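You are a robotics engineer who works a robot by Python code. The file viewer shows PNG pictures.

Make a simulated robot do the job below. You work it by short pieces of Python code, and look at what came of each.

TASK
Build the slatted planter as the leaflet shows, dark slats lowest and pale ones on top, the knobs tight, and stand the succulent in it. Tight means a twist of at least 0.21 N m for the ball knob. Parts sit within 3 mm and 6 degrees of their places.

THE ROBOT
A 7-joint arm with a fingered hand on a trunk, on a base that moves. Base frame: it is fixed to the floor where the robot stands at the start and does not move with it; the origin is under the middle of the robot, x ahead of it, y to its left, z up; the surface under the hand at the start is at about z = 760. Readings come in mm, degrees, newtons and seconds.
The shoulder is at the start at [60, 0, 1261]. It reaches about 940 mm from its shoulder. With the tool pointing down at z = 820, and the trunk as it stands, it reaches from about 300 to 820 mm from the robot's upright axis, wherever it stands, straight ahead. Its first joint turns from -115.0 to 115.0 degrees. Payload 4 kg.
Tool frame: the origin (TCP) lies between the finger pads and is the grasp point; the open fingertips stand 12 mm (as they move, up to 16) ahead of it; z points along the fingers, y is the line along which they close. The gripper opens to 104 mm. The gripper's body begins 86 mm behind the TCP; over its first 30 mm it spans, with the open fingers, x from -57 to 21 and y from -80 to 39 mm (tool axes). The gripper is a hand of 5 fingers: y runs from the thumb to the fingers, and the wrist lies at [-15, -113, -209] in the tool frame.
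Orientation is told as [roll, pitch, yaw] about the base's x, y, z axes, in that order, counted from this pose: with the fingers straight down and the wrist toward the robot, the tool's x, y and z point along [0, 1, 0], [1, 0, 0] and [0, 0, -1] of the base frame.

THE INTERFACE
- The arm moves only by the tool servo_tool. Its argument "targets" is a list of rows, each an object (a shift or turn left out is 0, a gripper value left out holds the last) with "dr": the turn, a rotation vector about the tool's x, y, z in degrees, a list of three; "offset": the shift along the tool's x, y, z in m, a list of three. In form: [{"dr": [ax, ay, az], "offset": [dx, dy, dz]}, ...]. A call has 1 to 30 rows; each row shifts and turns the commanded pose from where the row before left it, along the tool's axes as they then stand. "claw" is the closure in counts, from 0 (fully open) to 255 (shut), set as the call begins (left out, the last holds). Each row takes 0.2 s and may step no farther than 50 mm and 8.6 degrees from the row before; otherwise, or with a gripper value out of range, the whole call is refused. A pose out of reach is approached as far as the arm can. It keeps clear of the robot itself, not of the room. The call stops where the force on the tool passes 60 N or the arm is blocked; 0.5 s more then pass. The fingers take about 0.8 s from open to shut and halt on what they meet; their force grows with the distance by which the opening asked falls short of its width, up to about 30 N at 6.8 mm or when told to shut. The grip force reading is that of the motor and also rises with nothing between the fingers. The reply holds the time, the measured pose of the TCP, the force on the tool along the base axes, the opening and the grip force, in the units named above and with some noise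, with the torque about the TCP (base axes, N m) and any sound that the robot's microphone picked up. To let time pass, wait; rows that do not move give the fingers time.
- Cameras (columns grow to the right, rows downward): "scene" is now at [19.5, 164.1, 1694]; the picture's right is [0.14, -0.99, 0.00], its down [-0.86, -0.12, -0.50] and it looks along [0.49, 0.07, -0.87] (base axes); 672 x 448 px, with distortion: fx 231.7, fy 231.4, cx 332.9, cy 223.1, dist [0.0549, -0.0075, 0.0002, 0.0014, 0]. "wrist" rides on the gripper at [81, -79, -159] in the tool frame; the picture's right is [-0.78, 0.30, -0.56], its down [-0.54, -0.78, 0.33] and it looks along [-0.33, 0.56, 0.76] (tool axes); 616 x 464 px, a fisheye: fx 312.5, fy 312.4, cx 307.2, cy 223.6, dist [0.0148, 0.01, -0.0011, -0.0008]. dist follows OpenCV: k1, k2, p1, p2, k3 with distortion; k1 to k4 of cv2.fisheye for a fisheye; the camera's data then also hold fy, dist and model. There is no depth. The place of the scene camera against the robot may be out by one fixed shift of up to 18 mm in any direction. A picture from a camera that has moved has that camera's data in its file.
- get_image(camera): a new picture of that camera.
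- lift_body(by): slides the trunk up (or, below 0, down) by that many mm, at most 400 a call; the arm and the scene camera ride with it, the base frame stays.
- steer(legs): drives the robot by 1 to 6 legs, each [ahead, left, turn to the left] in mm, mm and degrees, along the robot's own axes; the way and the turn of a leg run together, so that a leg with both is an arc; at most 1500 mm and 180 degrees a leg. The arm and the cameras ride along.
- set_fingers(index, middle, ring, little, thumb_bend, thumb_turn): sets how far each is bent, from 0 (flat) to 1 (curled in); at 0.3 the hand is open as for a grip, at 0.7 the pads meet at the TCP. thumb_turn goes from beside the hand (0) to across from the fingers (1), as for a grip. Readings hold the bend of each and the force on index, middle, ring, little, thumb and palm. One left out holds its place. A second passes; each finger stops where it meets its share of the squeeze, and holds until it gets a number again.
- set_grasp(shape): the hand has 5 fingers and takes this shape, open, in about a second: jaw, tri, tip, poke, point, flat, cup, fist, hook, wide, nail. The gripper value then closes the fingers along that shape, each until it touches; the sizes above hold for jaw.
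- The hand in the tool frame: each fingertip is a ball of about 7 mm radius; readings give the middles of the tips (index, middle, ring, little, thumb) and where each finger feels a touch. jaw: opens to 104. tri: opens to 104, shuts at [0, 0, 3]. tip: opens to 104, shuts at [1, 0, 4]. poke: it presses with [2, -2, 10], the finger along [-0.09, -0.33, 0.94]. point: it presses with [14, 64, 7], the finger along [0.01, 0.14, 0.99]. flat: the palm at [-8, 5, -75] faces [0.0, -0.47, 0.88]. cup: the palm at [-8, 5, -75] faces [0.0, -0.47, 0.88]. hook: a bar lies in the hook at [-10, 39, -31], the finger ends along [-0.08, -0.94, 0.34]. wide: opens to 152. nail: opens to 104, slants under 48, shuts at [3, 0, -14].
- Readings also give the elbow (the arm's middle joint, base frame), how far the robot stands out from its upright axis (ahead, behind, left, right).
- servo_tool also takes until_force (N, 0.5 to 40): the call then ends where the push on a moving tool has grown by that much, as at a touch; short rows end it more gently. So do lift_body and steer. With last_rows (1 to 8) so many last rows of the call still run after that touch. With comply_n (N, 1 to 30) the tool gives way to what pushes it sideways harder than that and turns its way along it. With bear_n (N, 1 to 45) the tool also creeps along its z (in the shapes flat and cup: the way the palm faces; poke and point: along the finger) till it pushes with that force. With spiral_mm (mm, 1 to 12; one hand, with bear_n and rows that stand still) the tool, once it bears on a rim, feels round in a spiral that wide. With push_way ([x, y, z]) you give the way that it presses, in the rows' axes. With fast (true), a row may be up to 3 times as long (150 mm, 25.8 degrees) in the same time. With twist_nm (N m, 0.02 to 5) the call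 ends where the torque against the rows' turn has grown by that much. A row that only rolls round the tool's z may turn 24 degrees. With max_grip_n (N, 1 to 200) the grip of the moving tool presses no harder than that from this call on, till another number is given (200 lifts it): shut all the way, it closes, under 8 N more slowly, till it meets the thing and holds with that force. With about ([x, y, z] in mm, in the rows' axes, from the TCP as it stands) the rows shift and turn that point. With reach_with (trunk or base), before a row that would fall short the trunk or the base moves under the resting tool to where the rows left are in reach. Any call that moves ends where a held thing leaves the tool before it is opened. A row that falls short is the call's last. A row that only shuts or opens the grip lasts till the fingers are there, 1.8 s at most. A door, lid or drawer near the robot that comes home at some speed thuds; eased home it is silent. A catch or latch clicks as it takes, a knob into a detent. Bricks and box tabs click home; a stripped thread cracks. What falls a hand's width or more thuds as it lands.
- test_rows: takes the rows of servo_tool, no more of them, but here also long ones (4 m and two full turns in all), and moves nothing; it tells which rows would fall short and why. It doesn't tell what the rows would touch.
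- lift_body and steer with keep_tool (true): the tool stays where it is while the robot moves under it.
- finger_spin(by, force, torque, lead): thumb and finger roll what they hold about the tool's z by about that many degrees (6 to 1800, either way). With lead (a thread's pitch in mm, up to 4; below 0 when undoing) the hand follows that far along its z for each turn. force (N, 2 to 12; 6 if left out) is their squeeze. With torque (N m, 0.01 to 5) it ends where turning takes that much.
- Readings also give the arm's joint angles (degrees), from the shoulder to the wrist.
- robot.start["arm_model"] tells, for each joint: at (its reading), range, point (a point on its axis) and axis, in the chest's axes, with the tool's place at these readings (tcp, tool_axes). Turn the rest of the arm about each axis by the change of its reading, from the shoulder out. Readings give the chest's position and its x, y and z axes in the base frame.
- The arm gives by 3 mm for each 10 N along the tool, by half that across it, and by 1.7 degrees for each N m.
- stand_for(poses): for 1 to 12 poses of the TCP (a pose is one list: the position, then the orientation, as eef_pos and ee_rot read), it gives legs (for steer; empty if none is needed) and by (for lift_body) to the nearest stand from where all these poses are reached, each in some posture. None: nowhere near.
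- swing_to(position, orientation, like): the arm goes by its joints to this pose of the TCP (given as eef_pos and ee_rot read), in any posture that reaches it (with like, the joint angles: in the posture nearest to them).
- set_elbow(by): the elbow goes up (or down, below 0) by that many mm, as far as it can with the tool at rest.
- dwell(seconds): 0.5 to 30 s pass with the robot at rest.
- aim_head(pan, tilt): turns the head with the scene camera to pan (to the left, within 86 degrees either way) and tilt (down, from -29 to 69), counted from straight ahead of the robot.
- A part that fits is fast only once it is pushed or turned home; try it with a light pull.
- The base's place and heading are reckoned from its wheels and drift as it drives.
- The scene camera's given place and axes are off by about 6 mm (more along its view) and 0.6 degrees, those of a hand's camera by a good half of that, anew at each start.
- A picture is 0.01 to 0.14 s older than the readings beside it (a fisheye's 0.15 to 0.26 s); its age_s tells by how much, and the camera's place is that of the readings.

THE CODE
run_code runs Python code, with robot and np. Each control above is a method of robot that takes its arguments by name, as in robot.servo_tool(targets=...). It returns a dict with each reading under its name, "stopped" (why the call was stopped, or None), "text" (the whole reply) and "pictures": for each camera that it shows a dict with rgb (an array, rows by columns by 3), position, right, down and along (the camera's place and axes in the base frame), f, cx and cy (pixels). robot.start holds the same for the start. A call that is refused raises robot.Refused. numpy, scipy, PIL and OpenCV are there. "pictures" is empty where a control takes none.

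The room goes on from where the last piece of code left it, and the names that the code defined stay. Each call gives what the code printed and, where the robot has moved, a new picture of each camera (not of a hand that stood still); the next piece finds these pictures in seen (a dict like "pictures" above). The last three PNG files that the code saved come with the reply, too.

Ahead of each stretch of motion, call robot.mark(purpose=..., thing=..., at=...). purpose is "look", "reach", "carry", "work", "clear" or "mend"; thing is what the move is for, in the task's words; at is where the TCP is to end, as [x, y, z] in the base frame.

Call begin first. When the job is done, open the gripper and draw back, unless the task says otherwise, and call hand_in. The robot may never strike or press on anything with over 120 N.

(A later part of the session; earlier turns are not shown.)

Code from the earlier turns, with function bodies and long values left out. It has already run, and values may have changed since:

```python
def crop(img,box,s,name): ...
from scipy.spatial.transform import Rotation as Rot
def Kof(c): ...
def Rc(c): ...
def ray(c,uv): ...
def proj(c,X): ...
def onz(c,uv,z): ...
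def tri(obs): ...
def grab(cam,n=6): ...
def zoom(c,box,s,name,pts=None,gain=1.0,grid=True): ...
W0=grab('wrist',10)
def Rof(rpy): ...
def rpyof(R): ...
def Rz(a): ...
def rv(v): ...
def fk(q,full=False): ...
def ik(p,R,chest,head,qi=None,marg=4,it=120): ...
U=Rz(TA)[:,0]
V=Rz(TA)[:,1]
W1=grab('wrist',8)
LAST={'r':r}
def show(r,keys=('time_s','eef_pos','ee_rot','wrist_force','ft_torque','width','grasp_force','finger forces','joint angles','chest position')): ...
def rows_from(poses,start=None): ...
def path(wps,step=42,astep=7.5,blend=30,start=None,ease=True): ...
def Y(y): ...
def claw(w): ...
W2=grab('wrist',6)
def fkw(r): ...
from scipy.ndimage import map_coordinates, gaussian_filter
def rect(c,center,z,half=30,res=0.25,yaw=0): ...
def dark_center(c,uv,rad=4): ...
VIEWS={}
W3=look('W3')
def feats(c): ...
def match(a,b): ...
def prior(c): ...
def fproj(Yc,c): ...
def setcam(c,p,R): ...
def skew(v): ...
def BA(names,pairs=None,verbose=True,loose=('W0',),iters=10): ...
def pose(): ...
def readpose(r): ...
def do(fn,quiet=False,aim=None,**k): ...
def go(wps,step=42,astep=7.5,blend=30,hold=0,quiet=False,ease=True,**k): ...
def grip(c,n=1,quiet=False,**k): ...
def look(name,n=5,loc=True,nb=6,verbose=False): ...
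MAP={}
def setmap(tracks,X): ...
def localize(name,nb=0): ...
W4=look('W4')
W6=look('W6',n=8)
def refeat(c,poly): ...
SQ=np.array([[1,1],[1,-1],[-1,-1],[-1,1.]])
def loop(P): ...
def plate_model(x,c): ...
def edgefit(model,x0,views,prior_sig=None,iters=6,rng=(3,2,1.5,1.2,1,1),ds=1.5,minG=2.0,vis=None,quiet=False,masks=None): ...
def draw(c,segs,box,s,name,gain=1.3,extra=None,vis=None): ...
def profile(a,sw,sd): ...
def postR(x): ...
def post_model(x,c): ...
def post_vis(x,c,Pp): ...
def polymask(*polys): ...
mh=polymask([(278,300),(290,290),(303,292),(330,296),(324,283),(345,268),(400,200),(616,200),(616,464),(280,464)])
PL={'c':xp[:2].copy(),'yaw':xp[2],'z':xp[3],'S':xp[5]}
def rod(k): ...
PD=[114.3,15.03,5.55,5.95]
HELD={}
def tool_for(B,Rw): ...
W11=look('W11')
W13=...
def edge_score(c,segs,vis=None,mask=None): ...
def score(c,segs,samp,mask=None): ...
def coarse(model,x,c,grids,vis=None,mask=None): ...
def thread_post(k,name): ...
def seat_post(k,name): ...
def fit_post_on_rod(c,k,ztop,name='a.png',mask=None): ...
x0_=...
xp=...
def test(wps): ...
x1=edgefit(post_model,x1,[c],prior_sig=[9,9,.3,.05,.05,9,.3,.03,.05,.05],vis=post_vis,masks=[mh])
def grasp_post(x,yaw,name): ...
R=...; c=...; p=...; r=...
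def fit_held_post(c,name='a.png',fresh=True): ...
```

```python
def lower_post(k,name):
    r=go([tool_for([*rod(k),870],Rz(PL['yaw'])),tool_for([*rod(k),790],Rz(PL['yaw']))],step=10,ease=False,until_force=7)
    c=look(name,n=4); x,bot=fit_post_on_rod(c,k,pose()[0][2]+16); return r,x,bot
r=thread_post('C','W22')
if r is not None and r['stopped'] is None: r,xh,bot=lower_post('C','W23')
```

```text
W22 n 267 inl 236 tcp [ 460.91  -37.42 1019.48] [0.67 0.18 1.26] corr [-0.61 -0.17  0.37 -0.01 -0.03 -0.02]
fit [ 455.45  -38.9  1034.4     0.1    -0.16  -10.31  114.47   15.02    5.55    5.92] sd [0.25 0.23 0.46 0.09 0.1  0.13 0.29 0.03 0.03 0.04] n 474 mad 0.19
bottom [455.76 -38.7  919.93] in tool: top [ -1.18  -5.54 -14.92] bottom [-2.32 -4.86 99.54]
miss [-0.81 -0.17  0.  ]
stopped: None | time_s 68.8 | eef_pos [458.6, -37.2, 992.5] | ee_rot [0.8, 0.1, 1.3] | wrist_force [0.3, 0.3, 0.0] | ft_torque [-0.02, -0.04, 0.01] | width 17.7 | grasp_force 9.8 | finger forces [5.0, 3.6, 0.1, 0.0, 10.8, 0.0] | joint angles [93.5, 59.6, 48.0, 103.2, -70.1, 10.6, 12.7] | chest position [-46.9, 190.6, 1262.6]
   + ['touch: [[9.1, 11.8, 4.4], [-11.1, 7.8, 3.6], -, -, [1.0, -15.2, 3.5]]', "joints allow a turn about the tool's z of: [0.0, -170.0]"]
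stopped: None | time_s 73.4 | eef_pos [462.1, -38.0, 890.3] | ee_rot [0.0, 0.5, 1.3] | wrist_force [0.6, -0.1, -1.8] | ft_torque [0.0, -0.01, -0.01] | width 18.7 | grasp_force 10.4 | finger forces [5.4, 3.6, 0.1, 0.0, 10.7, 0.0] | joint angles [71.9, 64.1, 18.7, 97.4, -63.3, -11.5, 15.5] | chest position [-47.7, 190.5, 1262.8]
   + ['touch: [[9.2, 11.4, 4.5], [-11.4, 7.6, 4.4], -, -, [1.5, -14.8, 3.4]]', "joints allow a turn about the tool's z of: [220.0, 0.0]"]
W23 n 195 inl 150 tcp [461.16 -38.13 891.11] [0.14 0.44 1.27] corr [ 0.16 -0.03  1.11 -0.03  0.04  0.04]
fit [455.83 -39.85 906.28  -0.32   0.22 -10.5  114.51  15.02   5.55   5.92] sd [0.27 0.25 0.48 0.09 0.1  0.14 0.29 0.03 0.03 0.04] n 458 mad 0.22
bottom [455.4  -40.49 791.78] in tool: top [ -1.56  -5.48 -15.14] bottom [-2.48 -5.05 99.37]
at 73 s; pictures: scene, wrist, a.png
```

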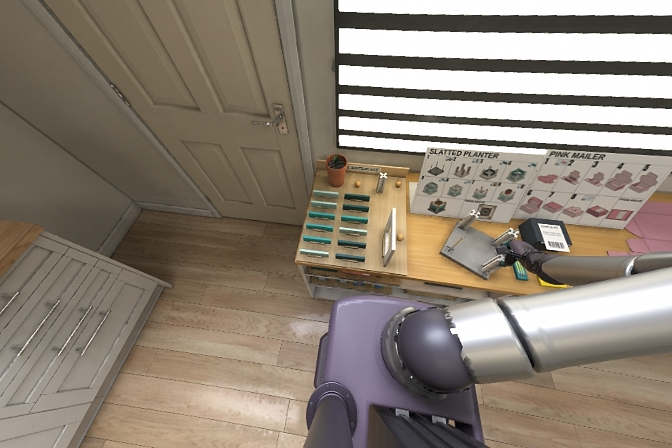

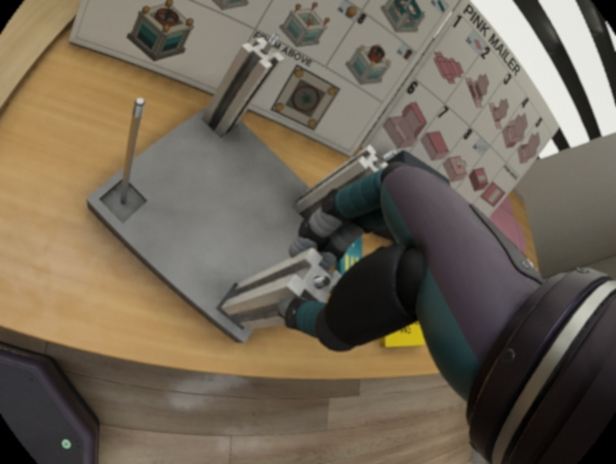

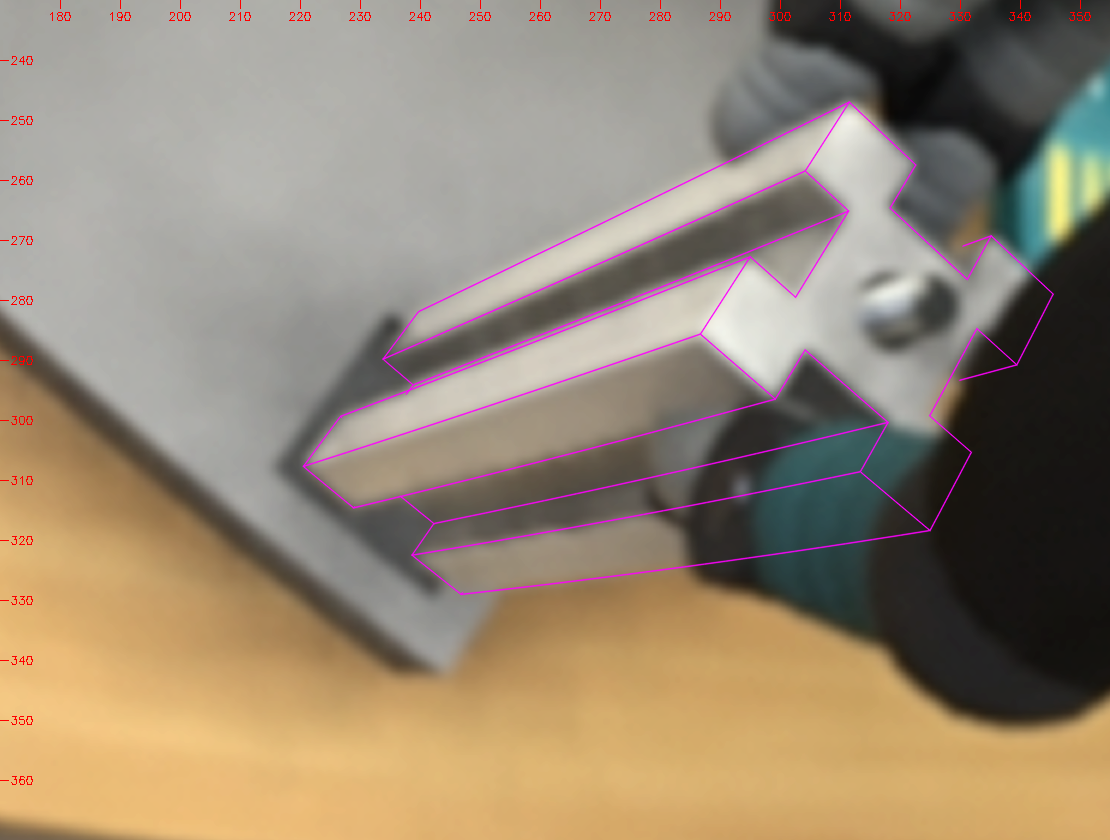

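```python
p,R=pose()
r=go([(p+[-0.3,0.8,-5],R),(p+[-0.3,0.8,-17],R)],step=3,blend=1,ease=False,until_force=5)
c=look('W24',n=4); xh,bot=fit_post_on_rod(c,'C',893)
```

```text
stopped: stopped in row 6: the force on the tool changed by as much as was asked; the commanded pose now lies on the row's line, as far along as the tool got | time_s 75.5 | eef_pos [460.7, -36.8, 875.4] | ee_rot [0.0, 0.5, 1.3] | wrist_force [0.8, 0.0, 1.3] | ft_torque [0.04, -0.03, 0.03] | width 19.2 | grasp_force 10.2 | finger forces [5.6, 3.8, 0.0, 0.0, 11.1, 0.1] | joint angles [70.4, 65.8, 16.8, 96.4, -61.4, -13.3, 14.2] | chest position [-47.8, 190.5, 1262.7]
   + ['touch: [[9.5, 12.4, 4.5], [-11.4, 7.7, 3.7], -, -, [1.4, -15.1, 3.1]]', "joints allow a turn about the tool's z of: [220.0, 0.0]", "stopped in row 6: the force on the tool changed by as much as was asked; the commanded pose now lies on the row's line, as far along as the tool got"]
W24 n 147 inl 118 tcp [460.55 -37.81 876.05] [0.08 0.46 1.27] corr [-0.3  -0.15 -0.02  0.01  0.03  0.03]
fit [455.09 -39.63 891.56  -0.45  -0.21 -10.62 114.39  15.03   5.55   5.92] sd [0.27 0.25 0.49 0.09 0.1  0.16 0.29 0.03 0.03 0.04] n 432 mad 0.2
bottom [455.51 -40.52 777.18] in tool: top [ -1.67  -5.62 -15.46] bottom [-2.73 -4.3  98.91]
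at 75 s; pictures: scene, wrist, a.png
```

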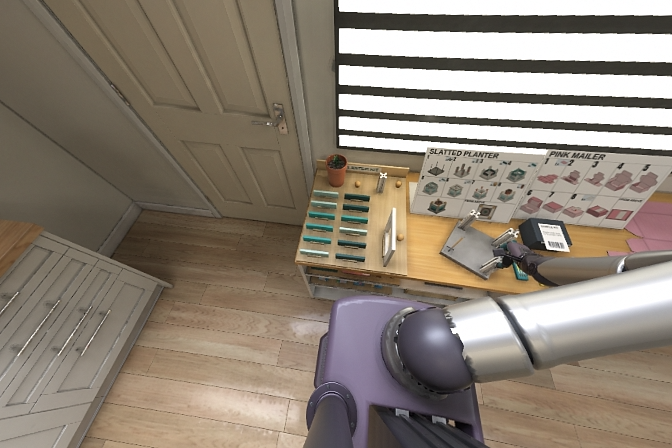

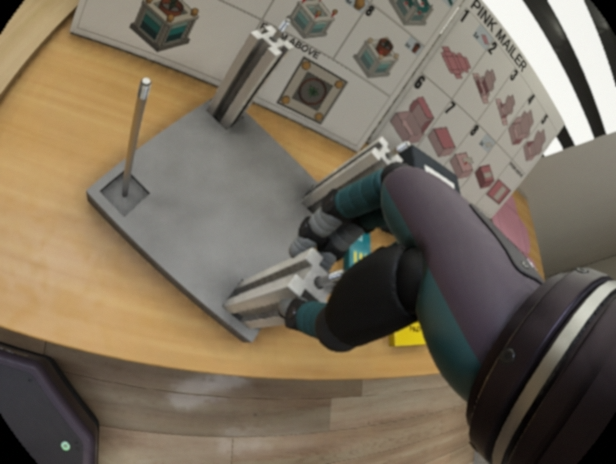

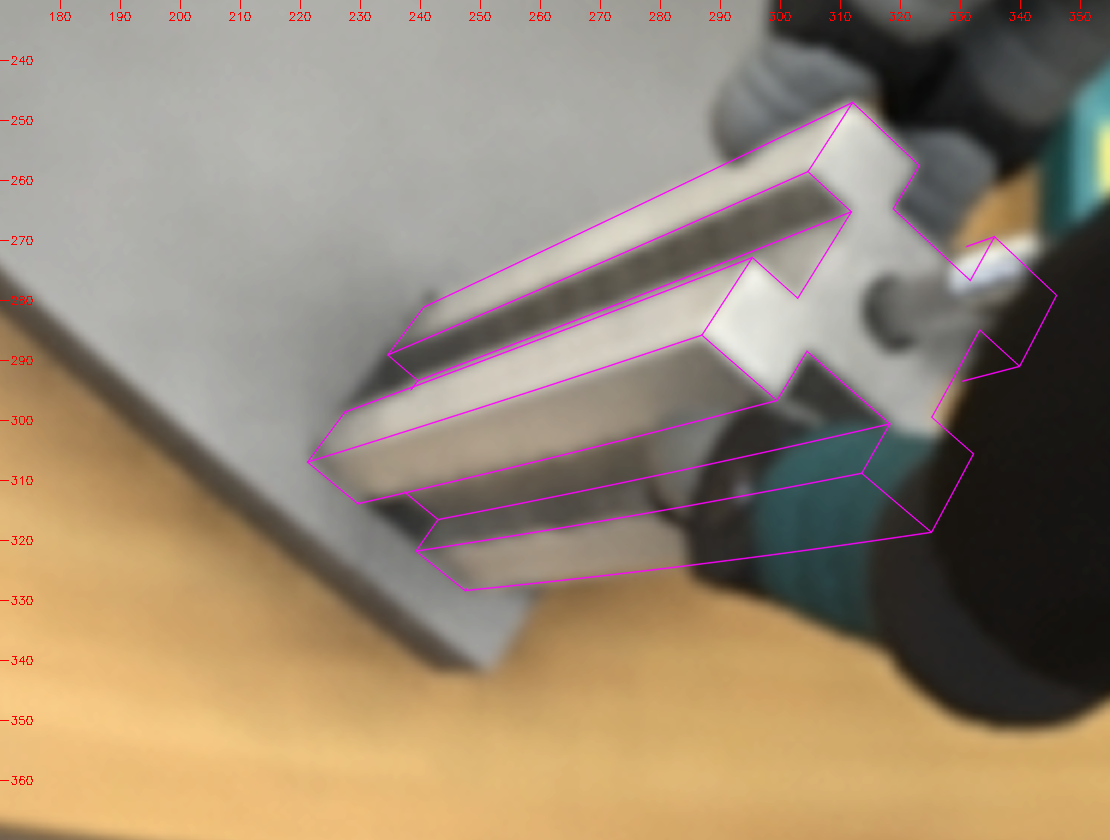

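```python
robot.mark(purpose="clear",thing="post",at=[460,-38,950])
p,R=pose()
r=grip(claw(54),quiet=True)
r=go([(p+[0,0,70],R)],quiet=True)
robot.mark(purpose="reach",thing="post",at=[660,471,868])
r=go([([500,50,985],Y(5)),([640,430,975],Y(21)),([660,471.6,922],Y(23))],blend=60)
c=look('W25')
x0_=edgefit(post_model,x0_,[c],prior_sig=[9,9,.3,.05,.05,9,.3,.03,.05,.05],vis=post_vis,masks=[mh],rng=(4,3,2,1.5,1,1))
draw(c,post_model(x0_,c),(170,170,355,370),6,'a.png',vis=lambda P:post_vis(x0_,c,P))
```

```text
stopped: None | time_s 82.4 | eef_pos [659.0, 473.3, 924.9] | ee_rot [0.1, -0.1, 23.3] | wrist_force [-0.5, -0.5, 0.4] | ft_torque [-0.02, -0.02, 0.01] | width 54.1 | grasp_force 0.0 | finger forces [0.0, 0.0, 0.0, 0.0, 0.1, 0.0] | joint angles [6.8, 72.4, 15.0, 62.2, -40.6, 11.2, 26.4] | chest position [-45.8, 193.9, 1264.9]
   + ["joints allow a turn about the tool's z of: [80.0, -70.0]"]
W25 n 8 inl 5 tcp [658.28 473.36 924.77] [ 0.22 -0.14 23.26] corr [-0.48  0.51 -0.33  0.01  0.01 -0.02]
fit [658.07 469.49 883.01   0.12   0.01  22.94 114.18  15.05   5.44   5.96] sd [0.15 0.07 0.27 0.04 0.05 0.18 0.29 0.02 0.04 0.04] n 343 mad 0.18
at 82 s; pictures: scene, wrist, a.png
```

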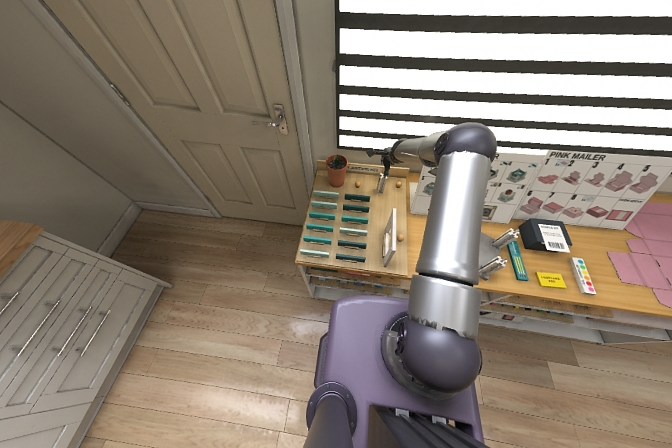

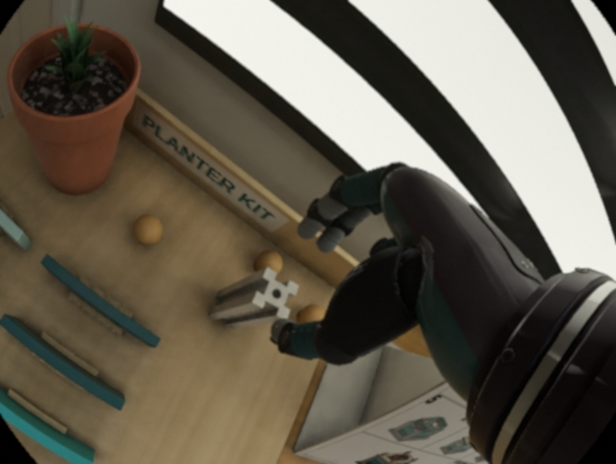

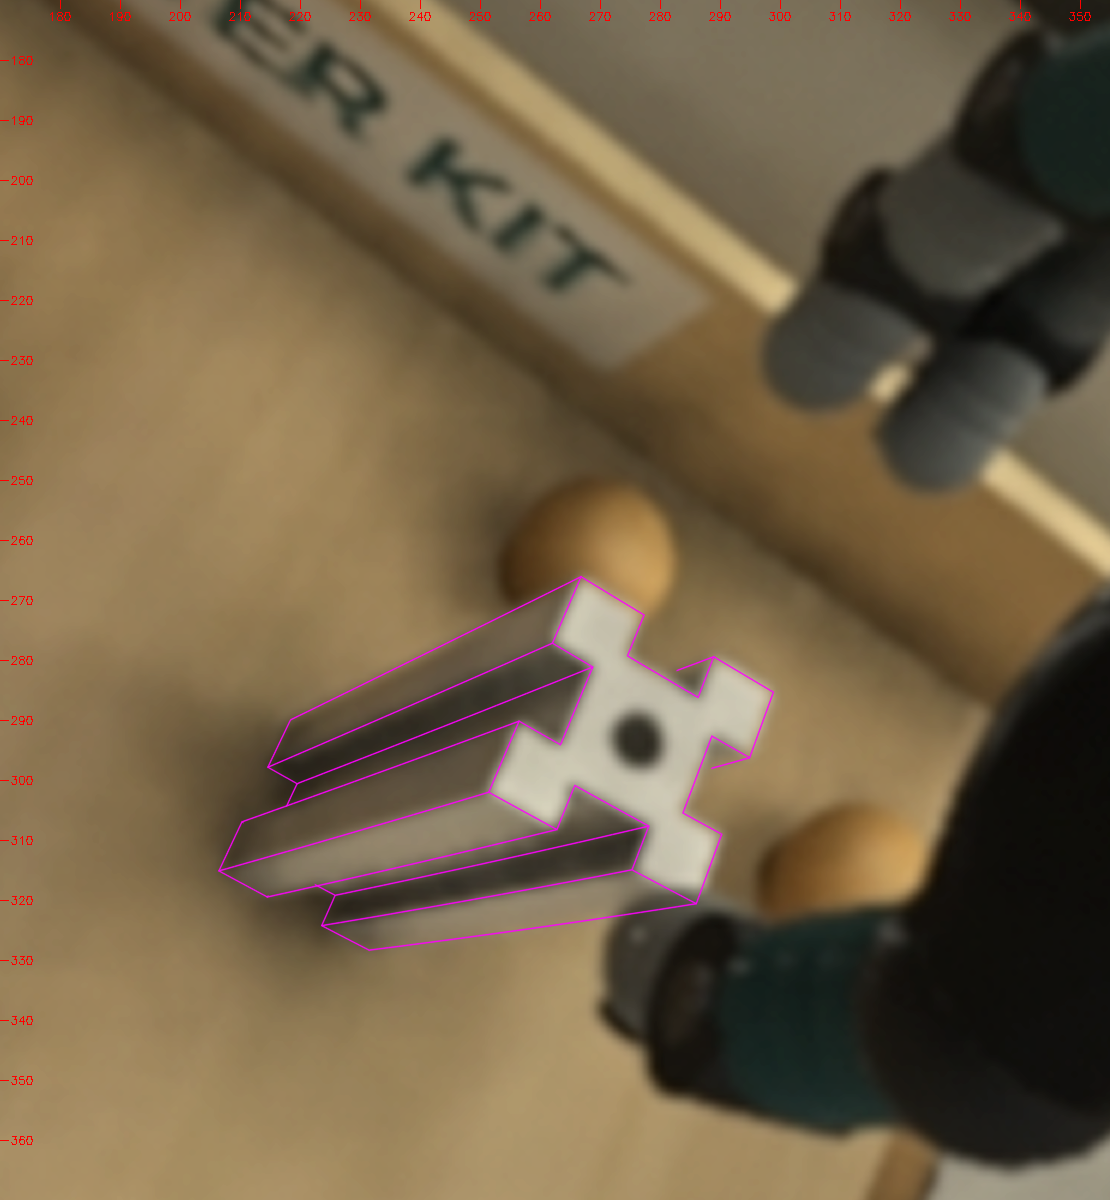

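```python
r=grasp_post(x0_,x0_[5],'W26')
HELD.update(top=np.array([0,-4,-15.8]),R=Y(0).T,b=np.array([0,-4,98.5]))
if 14<r['width']<30:
    robot.mark(purpose="carry",thing="post",at=[*(rod('D')+[3,0]).round(1),876])
    p,R=pose()
    r=go([(p+[-8,-8,120],R),([585,330,1055],Y(10)),tool_for([*rod('D'),945],Rz(PL['yaw']))],blend=60); print(r['fingertips'])
    c=look('W27',n=6)
    xh,bot=fit_held_post(c); print(rod('D'))
```

```text
W26 n 9 inl 4 tcp [661.   469.71 866.73] [-0.22 -0.03 22.77] corr [-0.04 -0.36 -0.17  0.   -0.    0.  ]
post in tool [  1.29  -3.13 -16.67]
stopped: None | time_s 86.2 | eef_pos [660.0, 468.9, 865.3] | ee_rot [-0.1, 0.0, 22.8] | wrist_force [0.4, 0.3, 0.3] | ft_torque [-0.02, -0.03, 0.0] | width 23.4 | grasp_force 10.6 | finger forces [3.5, 3.6, 0.1, 0.0, 9.9, 0.0] | joint angles [4.6, 79.8, 11.2, 57.1, -40.0, 8.0, 27.8] | chest position [-45.7, 194.0, 1264.9]
   + ['mean force: [0.26, 0.33, 0.15]', 'touch: [[7.6, 11.8, 4.0], [-7.6, 12.3, 2.8], -, -, [0.0, -13.7, 2.5]]', "joints allow a turn about the tool's z of: [80.0, -60.0]"]
[[8.2, 17.4, 4.2], [-8.4, 16.7, 1.7], [-24.7, -7.1, -58.9], [-35.7, -8.6, -65.3], [-0.9, -18.2, 2.3]]
stopped: None | time_s 90.2 | eef_pos [484.1, 97.2, 1044.9] | ee_rot [0.0, 0.1, -10.2] | wrist_force [0.7, 1.1, 0.0] | ft_torque [0.01, 0.04, -0.01] | width 20.5 | grasp_force 9.5 | finger forces [3.8, 4.5, 0.0, 0.0, 11.2, 0.1] | joint angles [34.2, 34.2, -1.8, 114.8, -39.2, -7.5, 34.3] | chest position [-47.0, 192.6, 1265.2]
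   + ['touch: [[8.0, 12.0, 4.6], [-8.3, 12.0, 4.9], -, -, [-0.2, -13.6, 3.1]]', "joints allow a turn about the tool's z of: [210.0, -10.0]"]
[[8.2, 17.4, 4.2], [-9.1, 17.6, 4.3], [-26.2, -5.7, -64.7], [-36.5, -5.3, -70.1], [0.4, -17.6, 3.3]]
W27 n 320 inl 268 tcp [ 483.76   96.99 1044.22] [ -0.07   0.15 -10.23] corr [-0.38 -0.36 -0.47  0.02  0.01  0.01]
fit [ 480.51   96.98 1060.93    0.34   -0.5   -10.32  114.36   15.02    5.58    5.97] sd [0.2  0.28 0.43 0.1  0.08 0.13 0.29 0.03 0.03 0.04] n 443 mad 0.11
bottom [481.5   97.66 946.57] in tool: top [ -0.61  -3.24 -16.7 ] bottom [ 0.37 -2.09 97.66]
[479.85  99.  ]
at 90 s; pictures: scene, wrist, a.png
```

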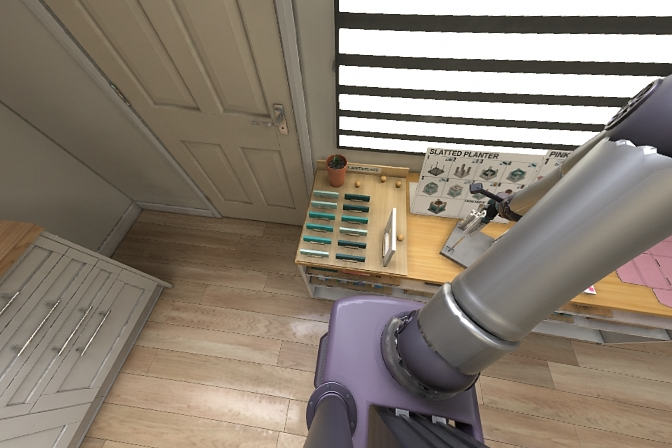

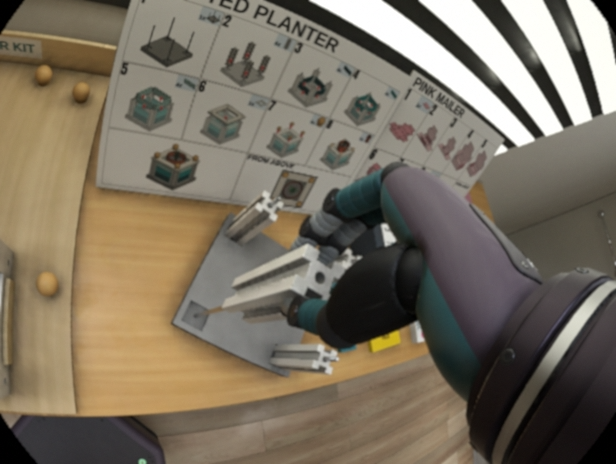

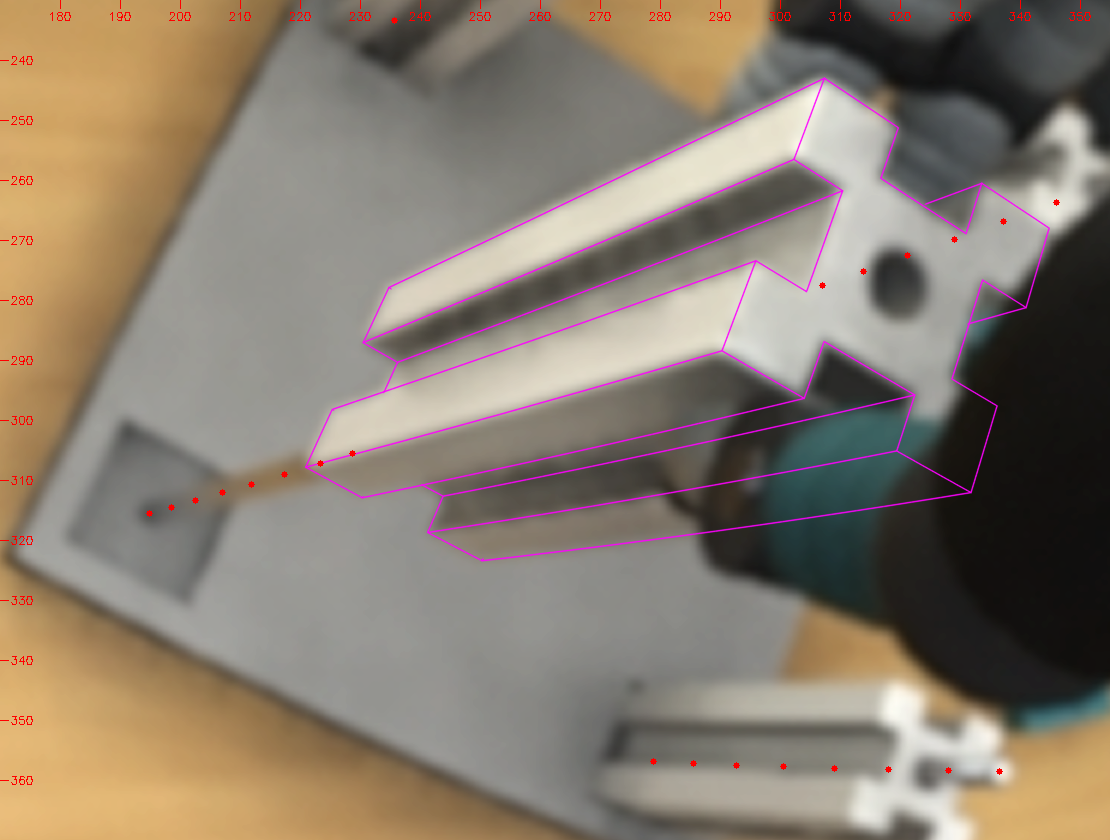

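```python
r=thread_post('D','W28')
if r is not None and r['stopped'] is None:
    r,xh,bot=lower_post('D','W29')
    if r['stopped'] is None and abs(xh[5]-PL['yaw'])<3:
        q,R=tool_for([*rod('D'),787],Rz(PL['yaw']))
        r=go([(q,R),(q+[0,0,-13],R)],step=3,blend=1,ease=False,until_force=5)
        c=look('W30',n=4); xh,bot=fit_post_on_rod(c,'D',893)
```

```text
W28 n 292 inl 250 tcp [ 482.22   99.43 1020.71] [ -0.31   0.55 -10.2 ] corr [ 0.49  0.67  0.51 -0.03  0.01 -0.01]
fit [ 479.11   99.44 1037.38    0.15   -0.05  -10.32  114.38   15.02    5.58    5.97] sd [0.2  0.28 0.43 0.1  0.08 0.13 0.29 0.03 0.03 0.04] n 450 mad 0.12
bottom [479.22  99.74 923.  ] in tool: top [ -0.63  -3.22 -16.64] bottom [ 0.31 -2.06 97.73]
miss [ 0.63 -0.74  0.  ]
stopped: None | time_s 93.1 | eef_pos [483.7, 100.9, 993.7] | ee_rot [-0.3, 0.5, -10.1] | wrist_force [0.7, 0.0, -1.2] | ft_torque [0.01, -0.06, -0.02] | width 20.5 | grasp_force 9.7 | finger forces [3.6, 5.1, 0.1, 0.0, 11.5, 0.1] | joint angles [26.6, 42.5, -10.1, 114.0, -32.5, -15.3, 31.4] | chest position [-46.7, 192.7, 1265.2]
   + ['touch: [[9.1, 12.9, 4.7], [-8.8, 13.4, 4.1], -, -, [0.2, -14.6, 1.5]]', "joints allow a turn about the tool's z of: [210.0, -20.0]"]
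stopped: None | time_s 98.0 | eef_pos [482.8, 98.9, 886.8] | ee_rot [-0.3, 0.5, -10.1] | wrist_force [0.2, -0.1, -0.1] | ft_torque [-0.02, -0.04, -0.03] | width 21.5 | grasp_force 9.9 | finger forces [4.2, 4.2, 0.0, 0.0, 11.7, 0.0] | joint angles [21.2, 61.5, -16.0, 108.0, -23.9, -28.0, 29.7] | chest position [-46.3, 193.0, 1263.7]
   + ['touch: [[9.0, 11.5, 3.8], [-8.4, 11.3, 3.8], -, -, [-0.5, -14.1, 2.1]]', "joints allow a turn about the tool's z of: [200.0, -340.0]"]
W29 n 205 inl 168 tcp [482.78  98.93 887.33] [ -0.33   0.49 -10.24] corr [-0.56 -0.63  0.12  0.01  0.01  0.08]
fit [479.97  99.09 904.24  -0.04  -0.01 -10.08 114.47  15.02   5.52   5.97] sd [0.2  0.28 0.44 0.1  0.08 0.13 0.29 0.03 0.03 0.04] n 462 mad 0.12
bottom [479.99  99.01 789.77] in tool: top [ -0.44  -2.93 -16.89] bottom [ 0.14 -1.92 97.57]
stopped: stopped in row 6: the force on the tool changed by as much as was asked; the commanded pose now lies on the row's line, as far along as the tool got | time_s 99.8 | eef_pos [482.6, 99.2, 876.5] | ee_rot [-0.3, 0.5, -10.1] | wrist_force [1.2, -1.3, -2.0] | ft_torque [-0.07, -0.07, 0.02] | width 22.5 | grasp_force 10.0 | finger forces [4.3, 4.8, 0.0, 0.0, 12.0, 0.0] | joint angles [21.0, 63.3, -16.2, 107.2, -23.0, -28.9, 29.4] | chest position [-46.1, 192.9, 1263.6]
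   + ['touch: [[9.5, 11.9, 4.3], [-9.1, 12.0, 3.7], -, -, [-0.6, -14.0, 2.6]]', "joints allow a turn about the tool's z of: [200.0, -340.0]", "stopped in row 6: the force on the tool changed by as much as was asked; the commanded pose now lies on the row's line, as far along as the tool got"]
W30 n 196 inl 153 tcp [482.63  98.75 876.9 ] [ -0.36   0.49 -10.22] corr [-0.5  -0.24  0.07  0.01  0.    0.04]
fit [479.65  99.16 894.13  -0.57  -0.44 -10.56 114.35  15.02   5.56   5.97] sd [0.21 0.29 0.46 0.11 0.09 0.14 0.29 0.03 0.03 0.04] n 449 mad 0.1
bottom [480.53  98.03 779.79] in tool: top [ -0.24  -3.15 -17.21] bottom [-0.48 -1.12 97.12]
at 100 s; pictures: scene, wrist, a.png
```

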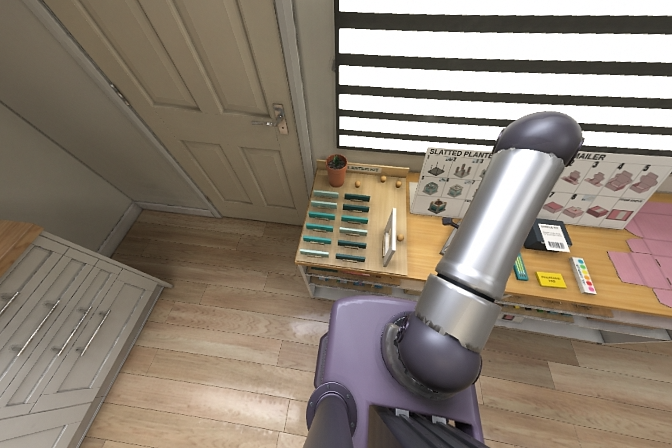

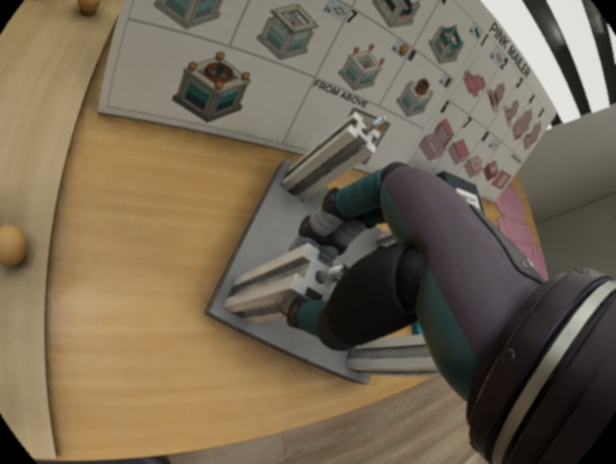

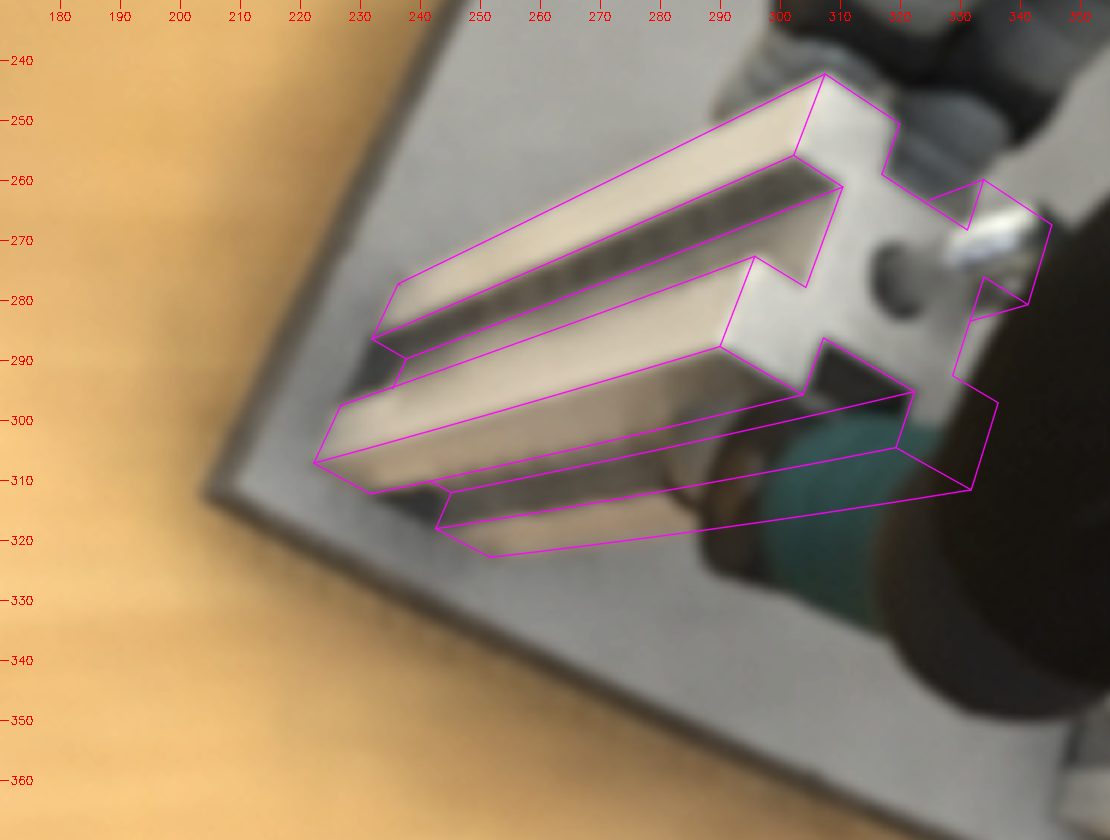

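```python
tracks,X=BA(['W0','W1','W2','W3','W4','W6','W10','W11','W12','W13','W18','W19','W20','W21','W25','W26','W27'],verbose=True); setmap(tracks,X); print(len(MAP['X']))
# box: x = top centre(3), tilt(2), yaw (of the normal), L,T,H
def box_model(x,c):
    L,T,H=x[6:9]; R=postR(x); top=x[:3]+np.c_[SQ*[T/2,L/2],np.zeros(4)]@R.T; bot=top-H*R[:,2]
    return loop(top)+loop(bot)+list(zip(top,bot))
def box_vis(x,c,Pp):
    L,T,H=x[6:9]; R=postR(x); q=(Pp-x[:3])@R; cq=(c['position']-x[:3])@R; d=cq-q; d/=np.linalg.norm(d,axis=1,keepdims=True)
    s=q+d*1.0; m=0.02
    return ~((np.abs(s[:,0])<T/2-m)&(np.abs(s[:,1])<L/2-m)&(s[:,2]<-m)&(s[:,2]>-H+m))
def tray_vis(x,c,Pp):
    q=(Pp-x[:3])@postR(x); return box_vis(x,c,Pp)&~((q[:,2]<-x[8]+1)&(np.abs(q[:,1])<45))
W25=VIEWS['W25'];W12=VIEWS['W12'];W19=VIEWS['W19']
print(tri([(W11,(124,114.5)),(W25,(47,255)),(W1,(122,103))]),tri([(W11,(196,197)),(W25,(160,340)),(W1,(177,141))]))
zoom(W11,(0,20,240,360),4,'a.png',gain=1.5)
```

```text
tracks 1670 median err 0.21 mount [ 0.15 -2.35 -0.87] [ 0.04 -0.08 -0.05] tips [-0.24  0.01  0.06 -0.49 -0.09  0.34]
   W0 493 [ 468.47  -80.18 1083.24] [-0.05  0.07 -0.22] d [ 0.51 -0.69  0.16] [-0.03  0.02 -0.21] eef [ 0.77 -0.48 -0.06] cam [-0.19 -1.03  0.88] fk [ 0.95 -0.56 -0.35]
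   W1 258 [ 420.84  267.41 1082.71] [-0.04  0.1  18.87] d [-0.23 -1.51 -0.56] [ 0.04  0.03 -0.03] eef [-0.96 -2.59  0.81] cam [ 0.03 -1.66 -1.71] fk [ 0.26 -0.28 -0.79]
   W2 478 [ 396.44  274.58 1001.02] [0.07 0.19 0.06] d [-0.56  0.32 -0.02] [-0.05 -0.03  0.02] eef [-0.36  0.28 -0.28] cam [-1.09 -0.14  0.66] fk [-0.24  0.82 -0.43]
   W3 499 [390.2  276.26 916.44] [-0.07 -0.16 -9.96] d [-0.03 -1.33  0.96] [ 0.02 -0.06  0.07] eef [-1.2  -1.44  1.44] cam [-0.26 -1.5   0.74] fk [ 1.38 -1.06  0.7 ]
   W4 408 [389.04 275.38 868.77] [ -0.19  -0.06 -10.1 ] d [ 0.36 -0.78  1.52] [-0.01  0.03 -0.01] eef [-0.96 -1.32  1.97] cam [ 0.27 -0.75  1.12] fk [ 1.77 -0.26  1.48]
   W6 557 [ 597.06  -67.26 1084.11] [  0.52   0.34 -10.34] d [-0.17  1.36 -0.4 ] [0.07 0.11 0.09] eef [-0.44  0.94  0.31] cam [-0.5   0.67 -0.76] fk [ 0.44  2.48 -0.74]
   W10 356 [597.2  -64.48 876.59] [ 0.34 -0.32 -9.52] d [-0.63  0.02  0.32] [-0.06  0.01 -0.01] eef [-1.2  -1.08  1.69] cam [-1.16  0.82 -0.65] fk [ 0.45  0.34 -0.07]
   W11 211 [569.92 388.86 921.64] [-0.27  0.04 34.85] d [0.87 0.14 0.29] [-0.04 -0.03 -0.07] eef [0.62 0.66 0.24] cam [ 0.73 -0.9   1.43] fk [ 1.25  0.67 -0.8 ]
   W12 185 [574.66 384.05 868.5 ] [ 0.08 -0.2  35.73] d [ 0.21  1.57 -0.  ] [-0.03  0.01  0.03] eef [0.26 1.55 1.3 ] cam [ 0.43  1.01 -0.36] fk [-0.06  2.16 -0.94]
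   W13 523 [ 620.69   71.92 1042.32] [ -0.02   0.16 -10.22] d [ 0.08 -0.09 -0.25] [-0.   -0.06 -0.01] eef [-1.01  0.22  0.22] cam [ 0.43  0.08 -1.13] fk [ 0.82 -0.57  0.17]
   W18 446 [618.52  68.33 876.85] [  6.09  -1.   -26.41] d [-0.75  0.26 -0.31] [-0.08 -0.03 -0.06] eef [-0.78 -0.27 -0.65] cam [-2.03 -0.53 -0.36] fk [0.55 1.59 0.08]
   W19 107 [623.55 436.86 921.71] [ -0.06  -0.15 -81.73] d [ 0.82  0.25 -0.1 ] [0.   0.04 0.02] eef [0.95 0.66 0.01] cam [ 0.35 -0.33  0.61] fk [ 1.16  0.42 -0.91]
   W20 108 [623.26 435.9  866.54] [  0.16   0.13 -82.19] d [ 1.13 -0.74 -1.5 ] [ 0.04 -0.01 -0.04] eef [ 1.26 -0.5  -1.26] cam [ 1.18 -0.42 -1.12] fk [ 0.96 -1.3  -2.12]
   W21 494 [ 458.35  -38.35 1043.78] [  0.04   0.   -10.15] d [-0.04 -0.12  0.48] [ 0.05 -0.01 -0.03] eef [-0.55 -0.65  0.68] cam [0.04 0.46 0.08] fk [ 0.39 -0.18  0.67]
   W25 94 [658.19 474.08 924.62] [ 0.25 -0.21 23.22] d [-0.57  1.23 -0.48] [ 0.04 -0.06 -0.02] eef [-0.81  0.78 -0.28] cam [-0.7   1.39 -0.04] fk [-0.2   1.52 -1.12]
   W26 100 [661.01 470.09 867.43] [-0.2  -0.   22.83] d [-0.03  0.01  0.53] [0.01 0.03 0.06] eef [-0.69 -0.91  1.13] cam [-0.16  0.69 -0.02] fk [0.77 0.27 0.48]
   W27 497 [ 483.67   96.75 1044.1 ] [ -0.05   0.14 -10.22] d [-0.47 -0.6  -0.59] [0.02 0.01 0.  ] eef [-0.43 -0.45 -0.8 ] cam [-0.95 -0.94  0.24] fk [-0.03 -0.41 -1.21]
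3042
(array([541.68, 608.11, 805.49]), [[0.6, -0.1], [-0.5, -0.0], [-0.1, 0.2]]) (array([579.3 , 494.12, 808.74]), [[0.8, 0.9], [-1.0, -0.2], [-0.0, -0.3]])
at 100 s; pictures: a.png
```

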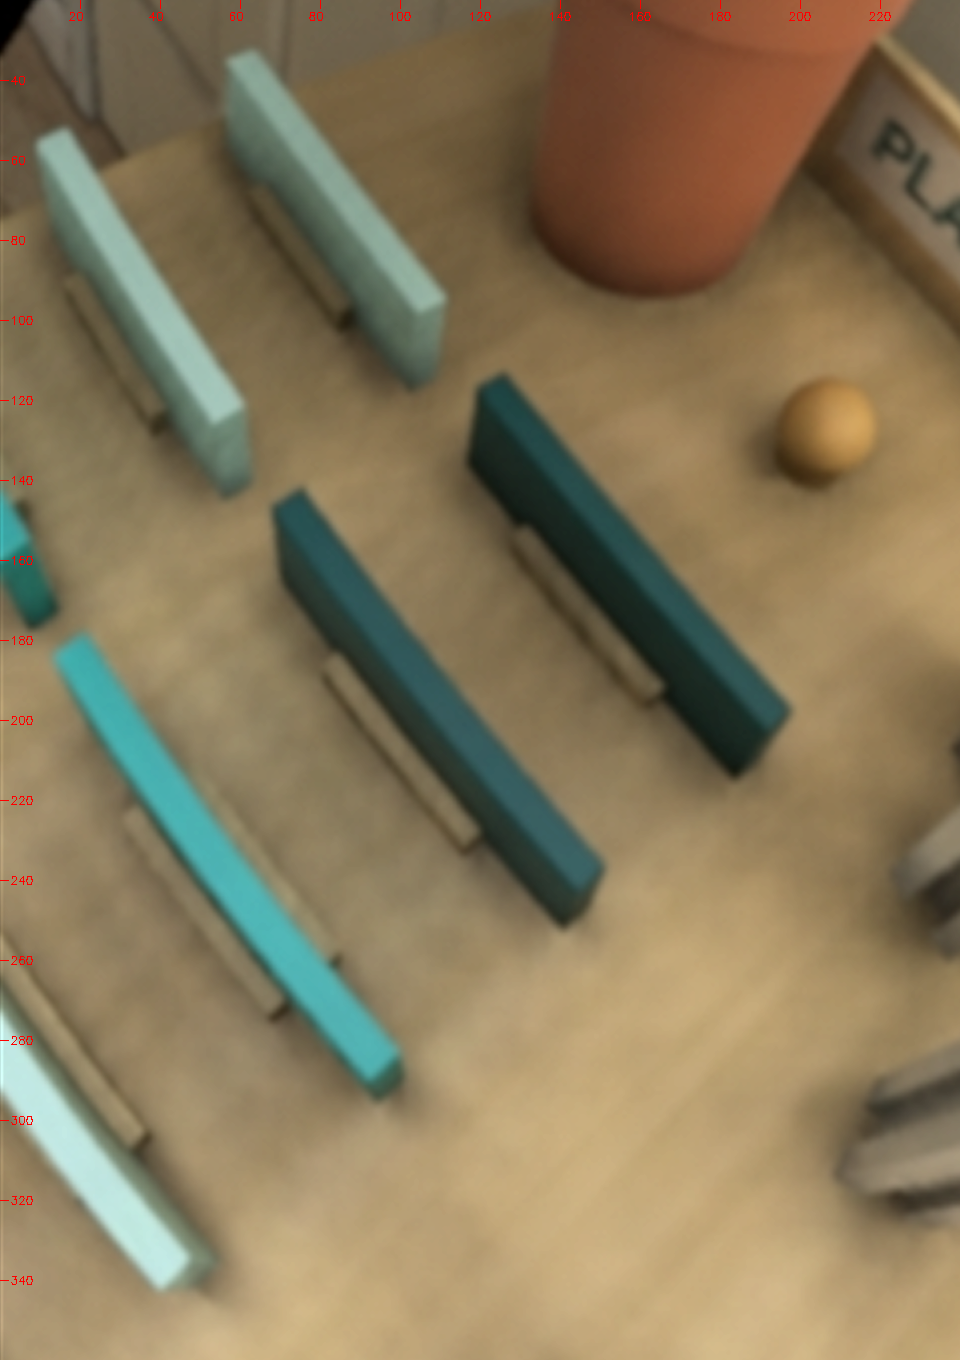

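```python
W21=VIEWS['W21'];W27=VIEWS['W27']
xp=edgefit(plate_model,xp,[W0,W6,W13,VIEWS['W10']],rng=(2,1.5,1,1),iters=4,masks=[None,None,polymask([(215,290),(616,100),(616,464),(265,380),(215,330)]),polymask([(215,280),(616,100),(616,464),(265,380),(215,330)])])
PL.update(c=xp[:2].copy(),yaw=xp[2],z=xp[3],S=70.0)
SL={}
c0=np.array([559,550.5,806.]); 
xs=edgefit(box_model,[*c0,0,0,19.4,120,10,36],[W1,W2,W3,W11,W12,W25],prior_sig=[9,9,9,1,.1,9,9,9,9],vis=tray_vis,rng=(3,2,1.5,1,1,1)); SL['R0']=xs
xs=edgefit(box_model,[*(c0-61.5*U),0,0,19.4,120,10,36],[W1,W2,W3,W4,W11,W12,W25],prior_sig=[9,9,9,1,.1,9,9,9,9],vis=tray_vis,rng=(3,2,1.5,1,1,1)); SL['R1']=xs
SD=(SL['R0'][6:]+SL['R1'][6:])/2
for col,dv,du in (('R',0,0),('L',152,0)):
    for i in range(6):
        k=col+str(i)
        if k in SL: continue
        x=np.r_[SL['R0'][:3]+dv*V+(du-62.5*i)*U,0,0,19.4,SD]
        vs=[c for c in (W1,W2,W3,W4,W11,W12,W25) if (np.abs(proj(c,[x[:3]+60*V,x[:3]-60*V])-[307,224])<[300,220]).all(1).any()]
        if not vs: SL[k]=x; print(k,'no view'); continue
        x=coarse(box_model,x,vs[0],[(0,np.arange(-6,6.1,1.5)),(1,np.arange(-6,6.1,1.5))],tray_vis)
        print(k,len(vs),end=' '); SL[k]=edgefit(box_model,x,vs,prior_sig=[9,9,.3,.5,.1,2,.1,.05,.1],vis=tray_vis,rng=(3,2,1.5,1,1),iters=5)
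for k,x in SL.items(): print(k,x[:3]@U,x[:3]@V,x[2],x[5])
draw(W1,sum([box_model(x,W1) for x in SL.values()],[]),(0,40,220,340),4.5,'a.png')
```

```text
fit [535.36  19.13 -10.17 787.29  93.69  69.91  15.79] sd [0.02 0.02 0.02 0.1  0.03 0.03 0.02] n 2072 mad 0.1
fit [557.94 549.85 807.43  -0.19   0.1   18.71 120.06   9.19  34.65] sd [0.04 0.08 0.07 0.12 0.09 0.06 0.13 0.05 0.17] n 1119 mad 0.1
fit [499.15 529.7  807.88   0.21  -0.01  18.93 119.81   9.09  35.07] sd [0.03 0.07 0.06 0.09 0.08 0.05 0.13 0.04 0.16] n 1343 mad 0.16
R2 6 fit [440.46 509.99 807.68  -0.09   0.05  18.75 120.02   9.44  34.92] sd [0.03 0.07 0.07 0.11 0.08 0.04 0.09 0.03 0.09] n 1029 mad 0.15
R3 6 fit [381.69 490.34 807.24  -0.22   0.12  18.78 119.99   9.51  34.94] sd [0.04 0.09 0.13 0.17 0.09 0.06 0.1  0.03 0.1 ] n 692 mad 0.2
R4 4 fit [322.83 470.86 807.55  -1.14   0.17  18.6  119.95   9.19  34.89] sd [0.04 0.1  0.28 0.2  0.09 0.06 0.1  0.03 0.1 ] n 493 mad 0.11
R5 4 fit [263.56 450.63 807.78  -0.32  -0.23  18.83 119.93   9.37  34.9 ] sd [0.07 0.1  0.28 0.22 0.09 0.09 0.1  0.04 0.1 ] n 374 mad 0.23
L0 5 fit [509.86 691.59 807.72   0.44  -0.01  18.92 119.95   9.31  34.89] sd [0.08 0.15 0.16 0.16 0.09 0.09 0.1  0.04 0.1 ] n 558 mad 0.23
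L1 4 fit [451.26 671.74 807.58   0.67   0.01  18.93 119.95   9.34  34.9 ] sd [0.05 0.2  0.21 0.17 0.1  0.07 0.1  0.04 0.1 ] n 476 mad 0.23
L2 1 fit [392.34 652.25 807.47   0.11  -0.    18.76 119.94   9.18  34.87] sd [0.13 0.35 0.3  0.38 0.1  0.18 0.1  0.05 0.1 ] n 116 mad 0.21
L3 1 fit [333.86 632.16 807.45   0.07   0.01  18.34 119.93   9.16  34.86] sd [0.24 0.38 0.3  0.45 0.1  0.34 0.1  0.05 0.1 ] n 67 mad 0.19
L4 no view
L5 no view
R0 708.3207636010213 334.5425191530204 807.4290633598742 18.705445549556092
R1 646.1685245335044 334.9607996123006 807.8758683297009 18.931705014530408
R2 584.2646631928178 335.7552731755897 807.675945482282 18.747976696092795
R3 522.2997610716051 336.6313662577624 807.2366342343904 18.779854227454702
R4 460.31242482610116 337.6973300223102 807.5493997140121 18.597089461892118
R5 397.6826980066748 338.19362432319593 807.778605210288 18.833098962518623
L0 709.7819137863474 484.2049626247751 807.7239938835863 18.917294295996623
L1 647.9170426570399 484.84029980035444 807.5761363225783 18.931983136320255
L2 585.8711935688135 485.91630424468417 807.4674139204865 18.760104216662064
L3 524.0317573461705 486.28729158501415 807.4464740199093 18.341739078100872
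L4 458.32076360102144 486.5425191530205 807.4290633598742 19.4
L5 395.82076360102144 486.5425191530205 807.4290633598742 19.4
at 100 s; pictures: a.png
```

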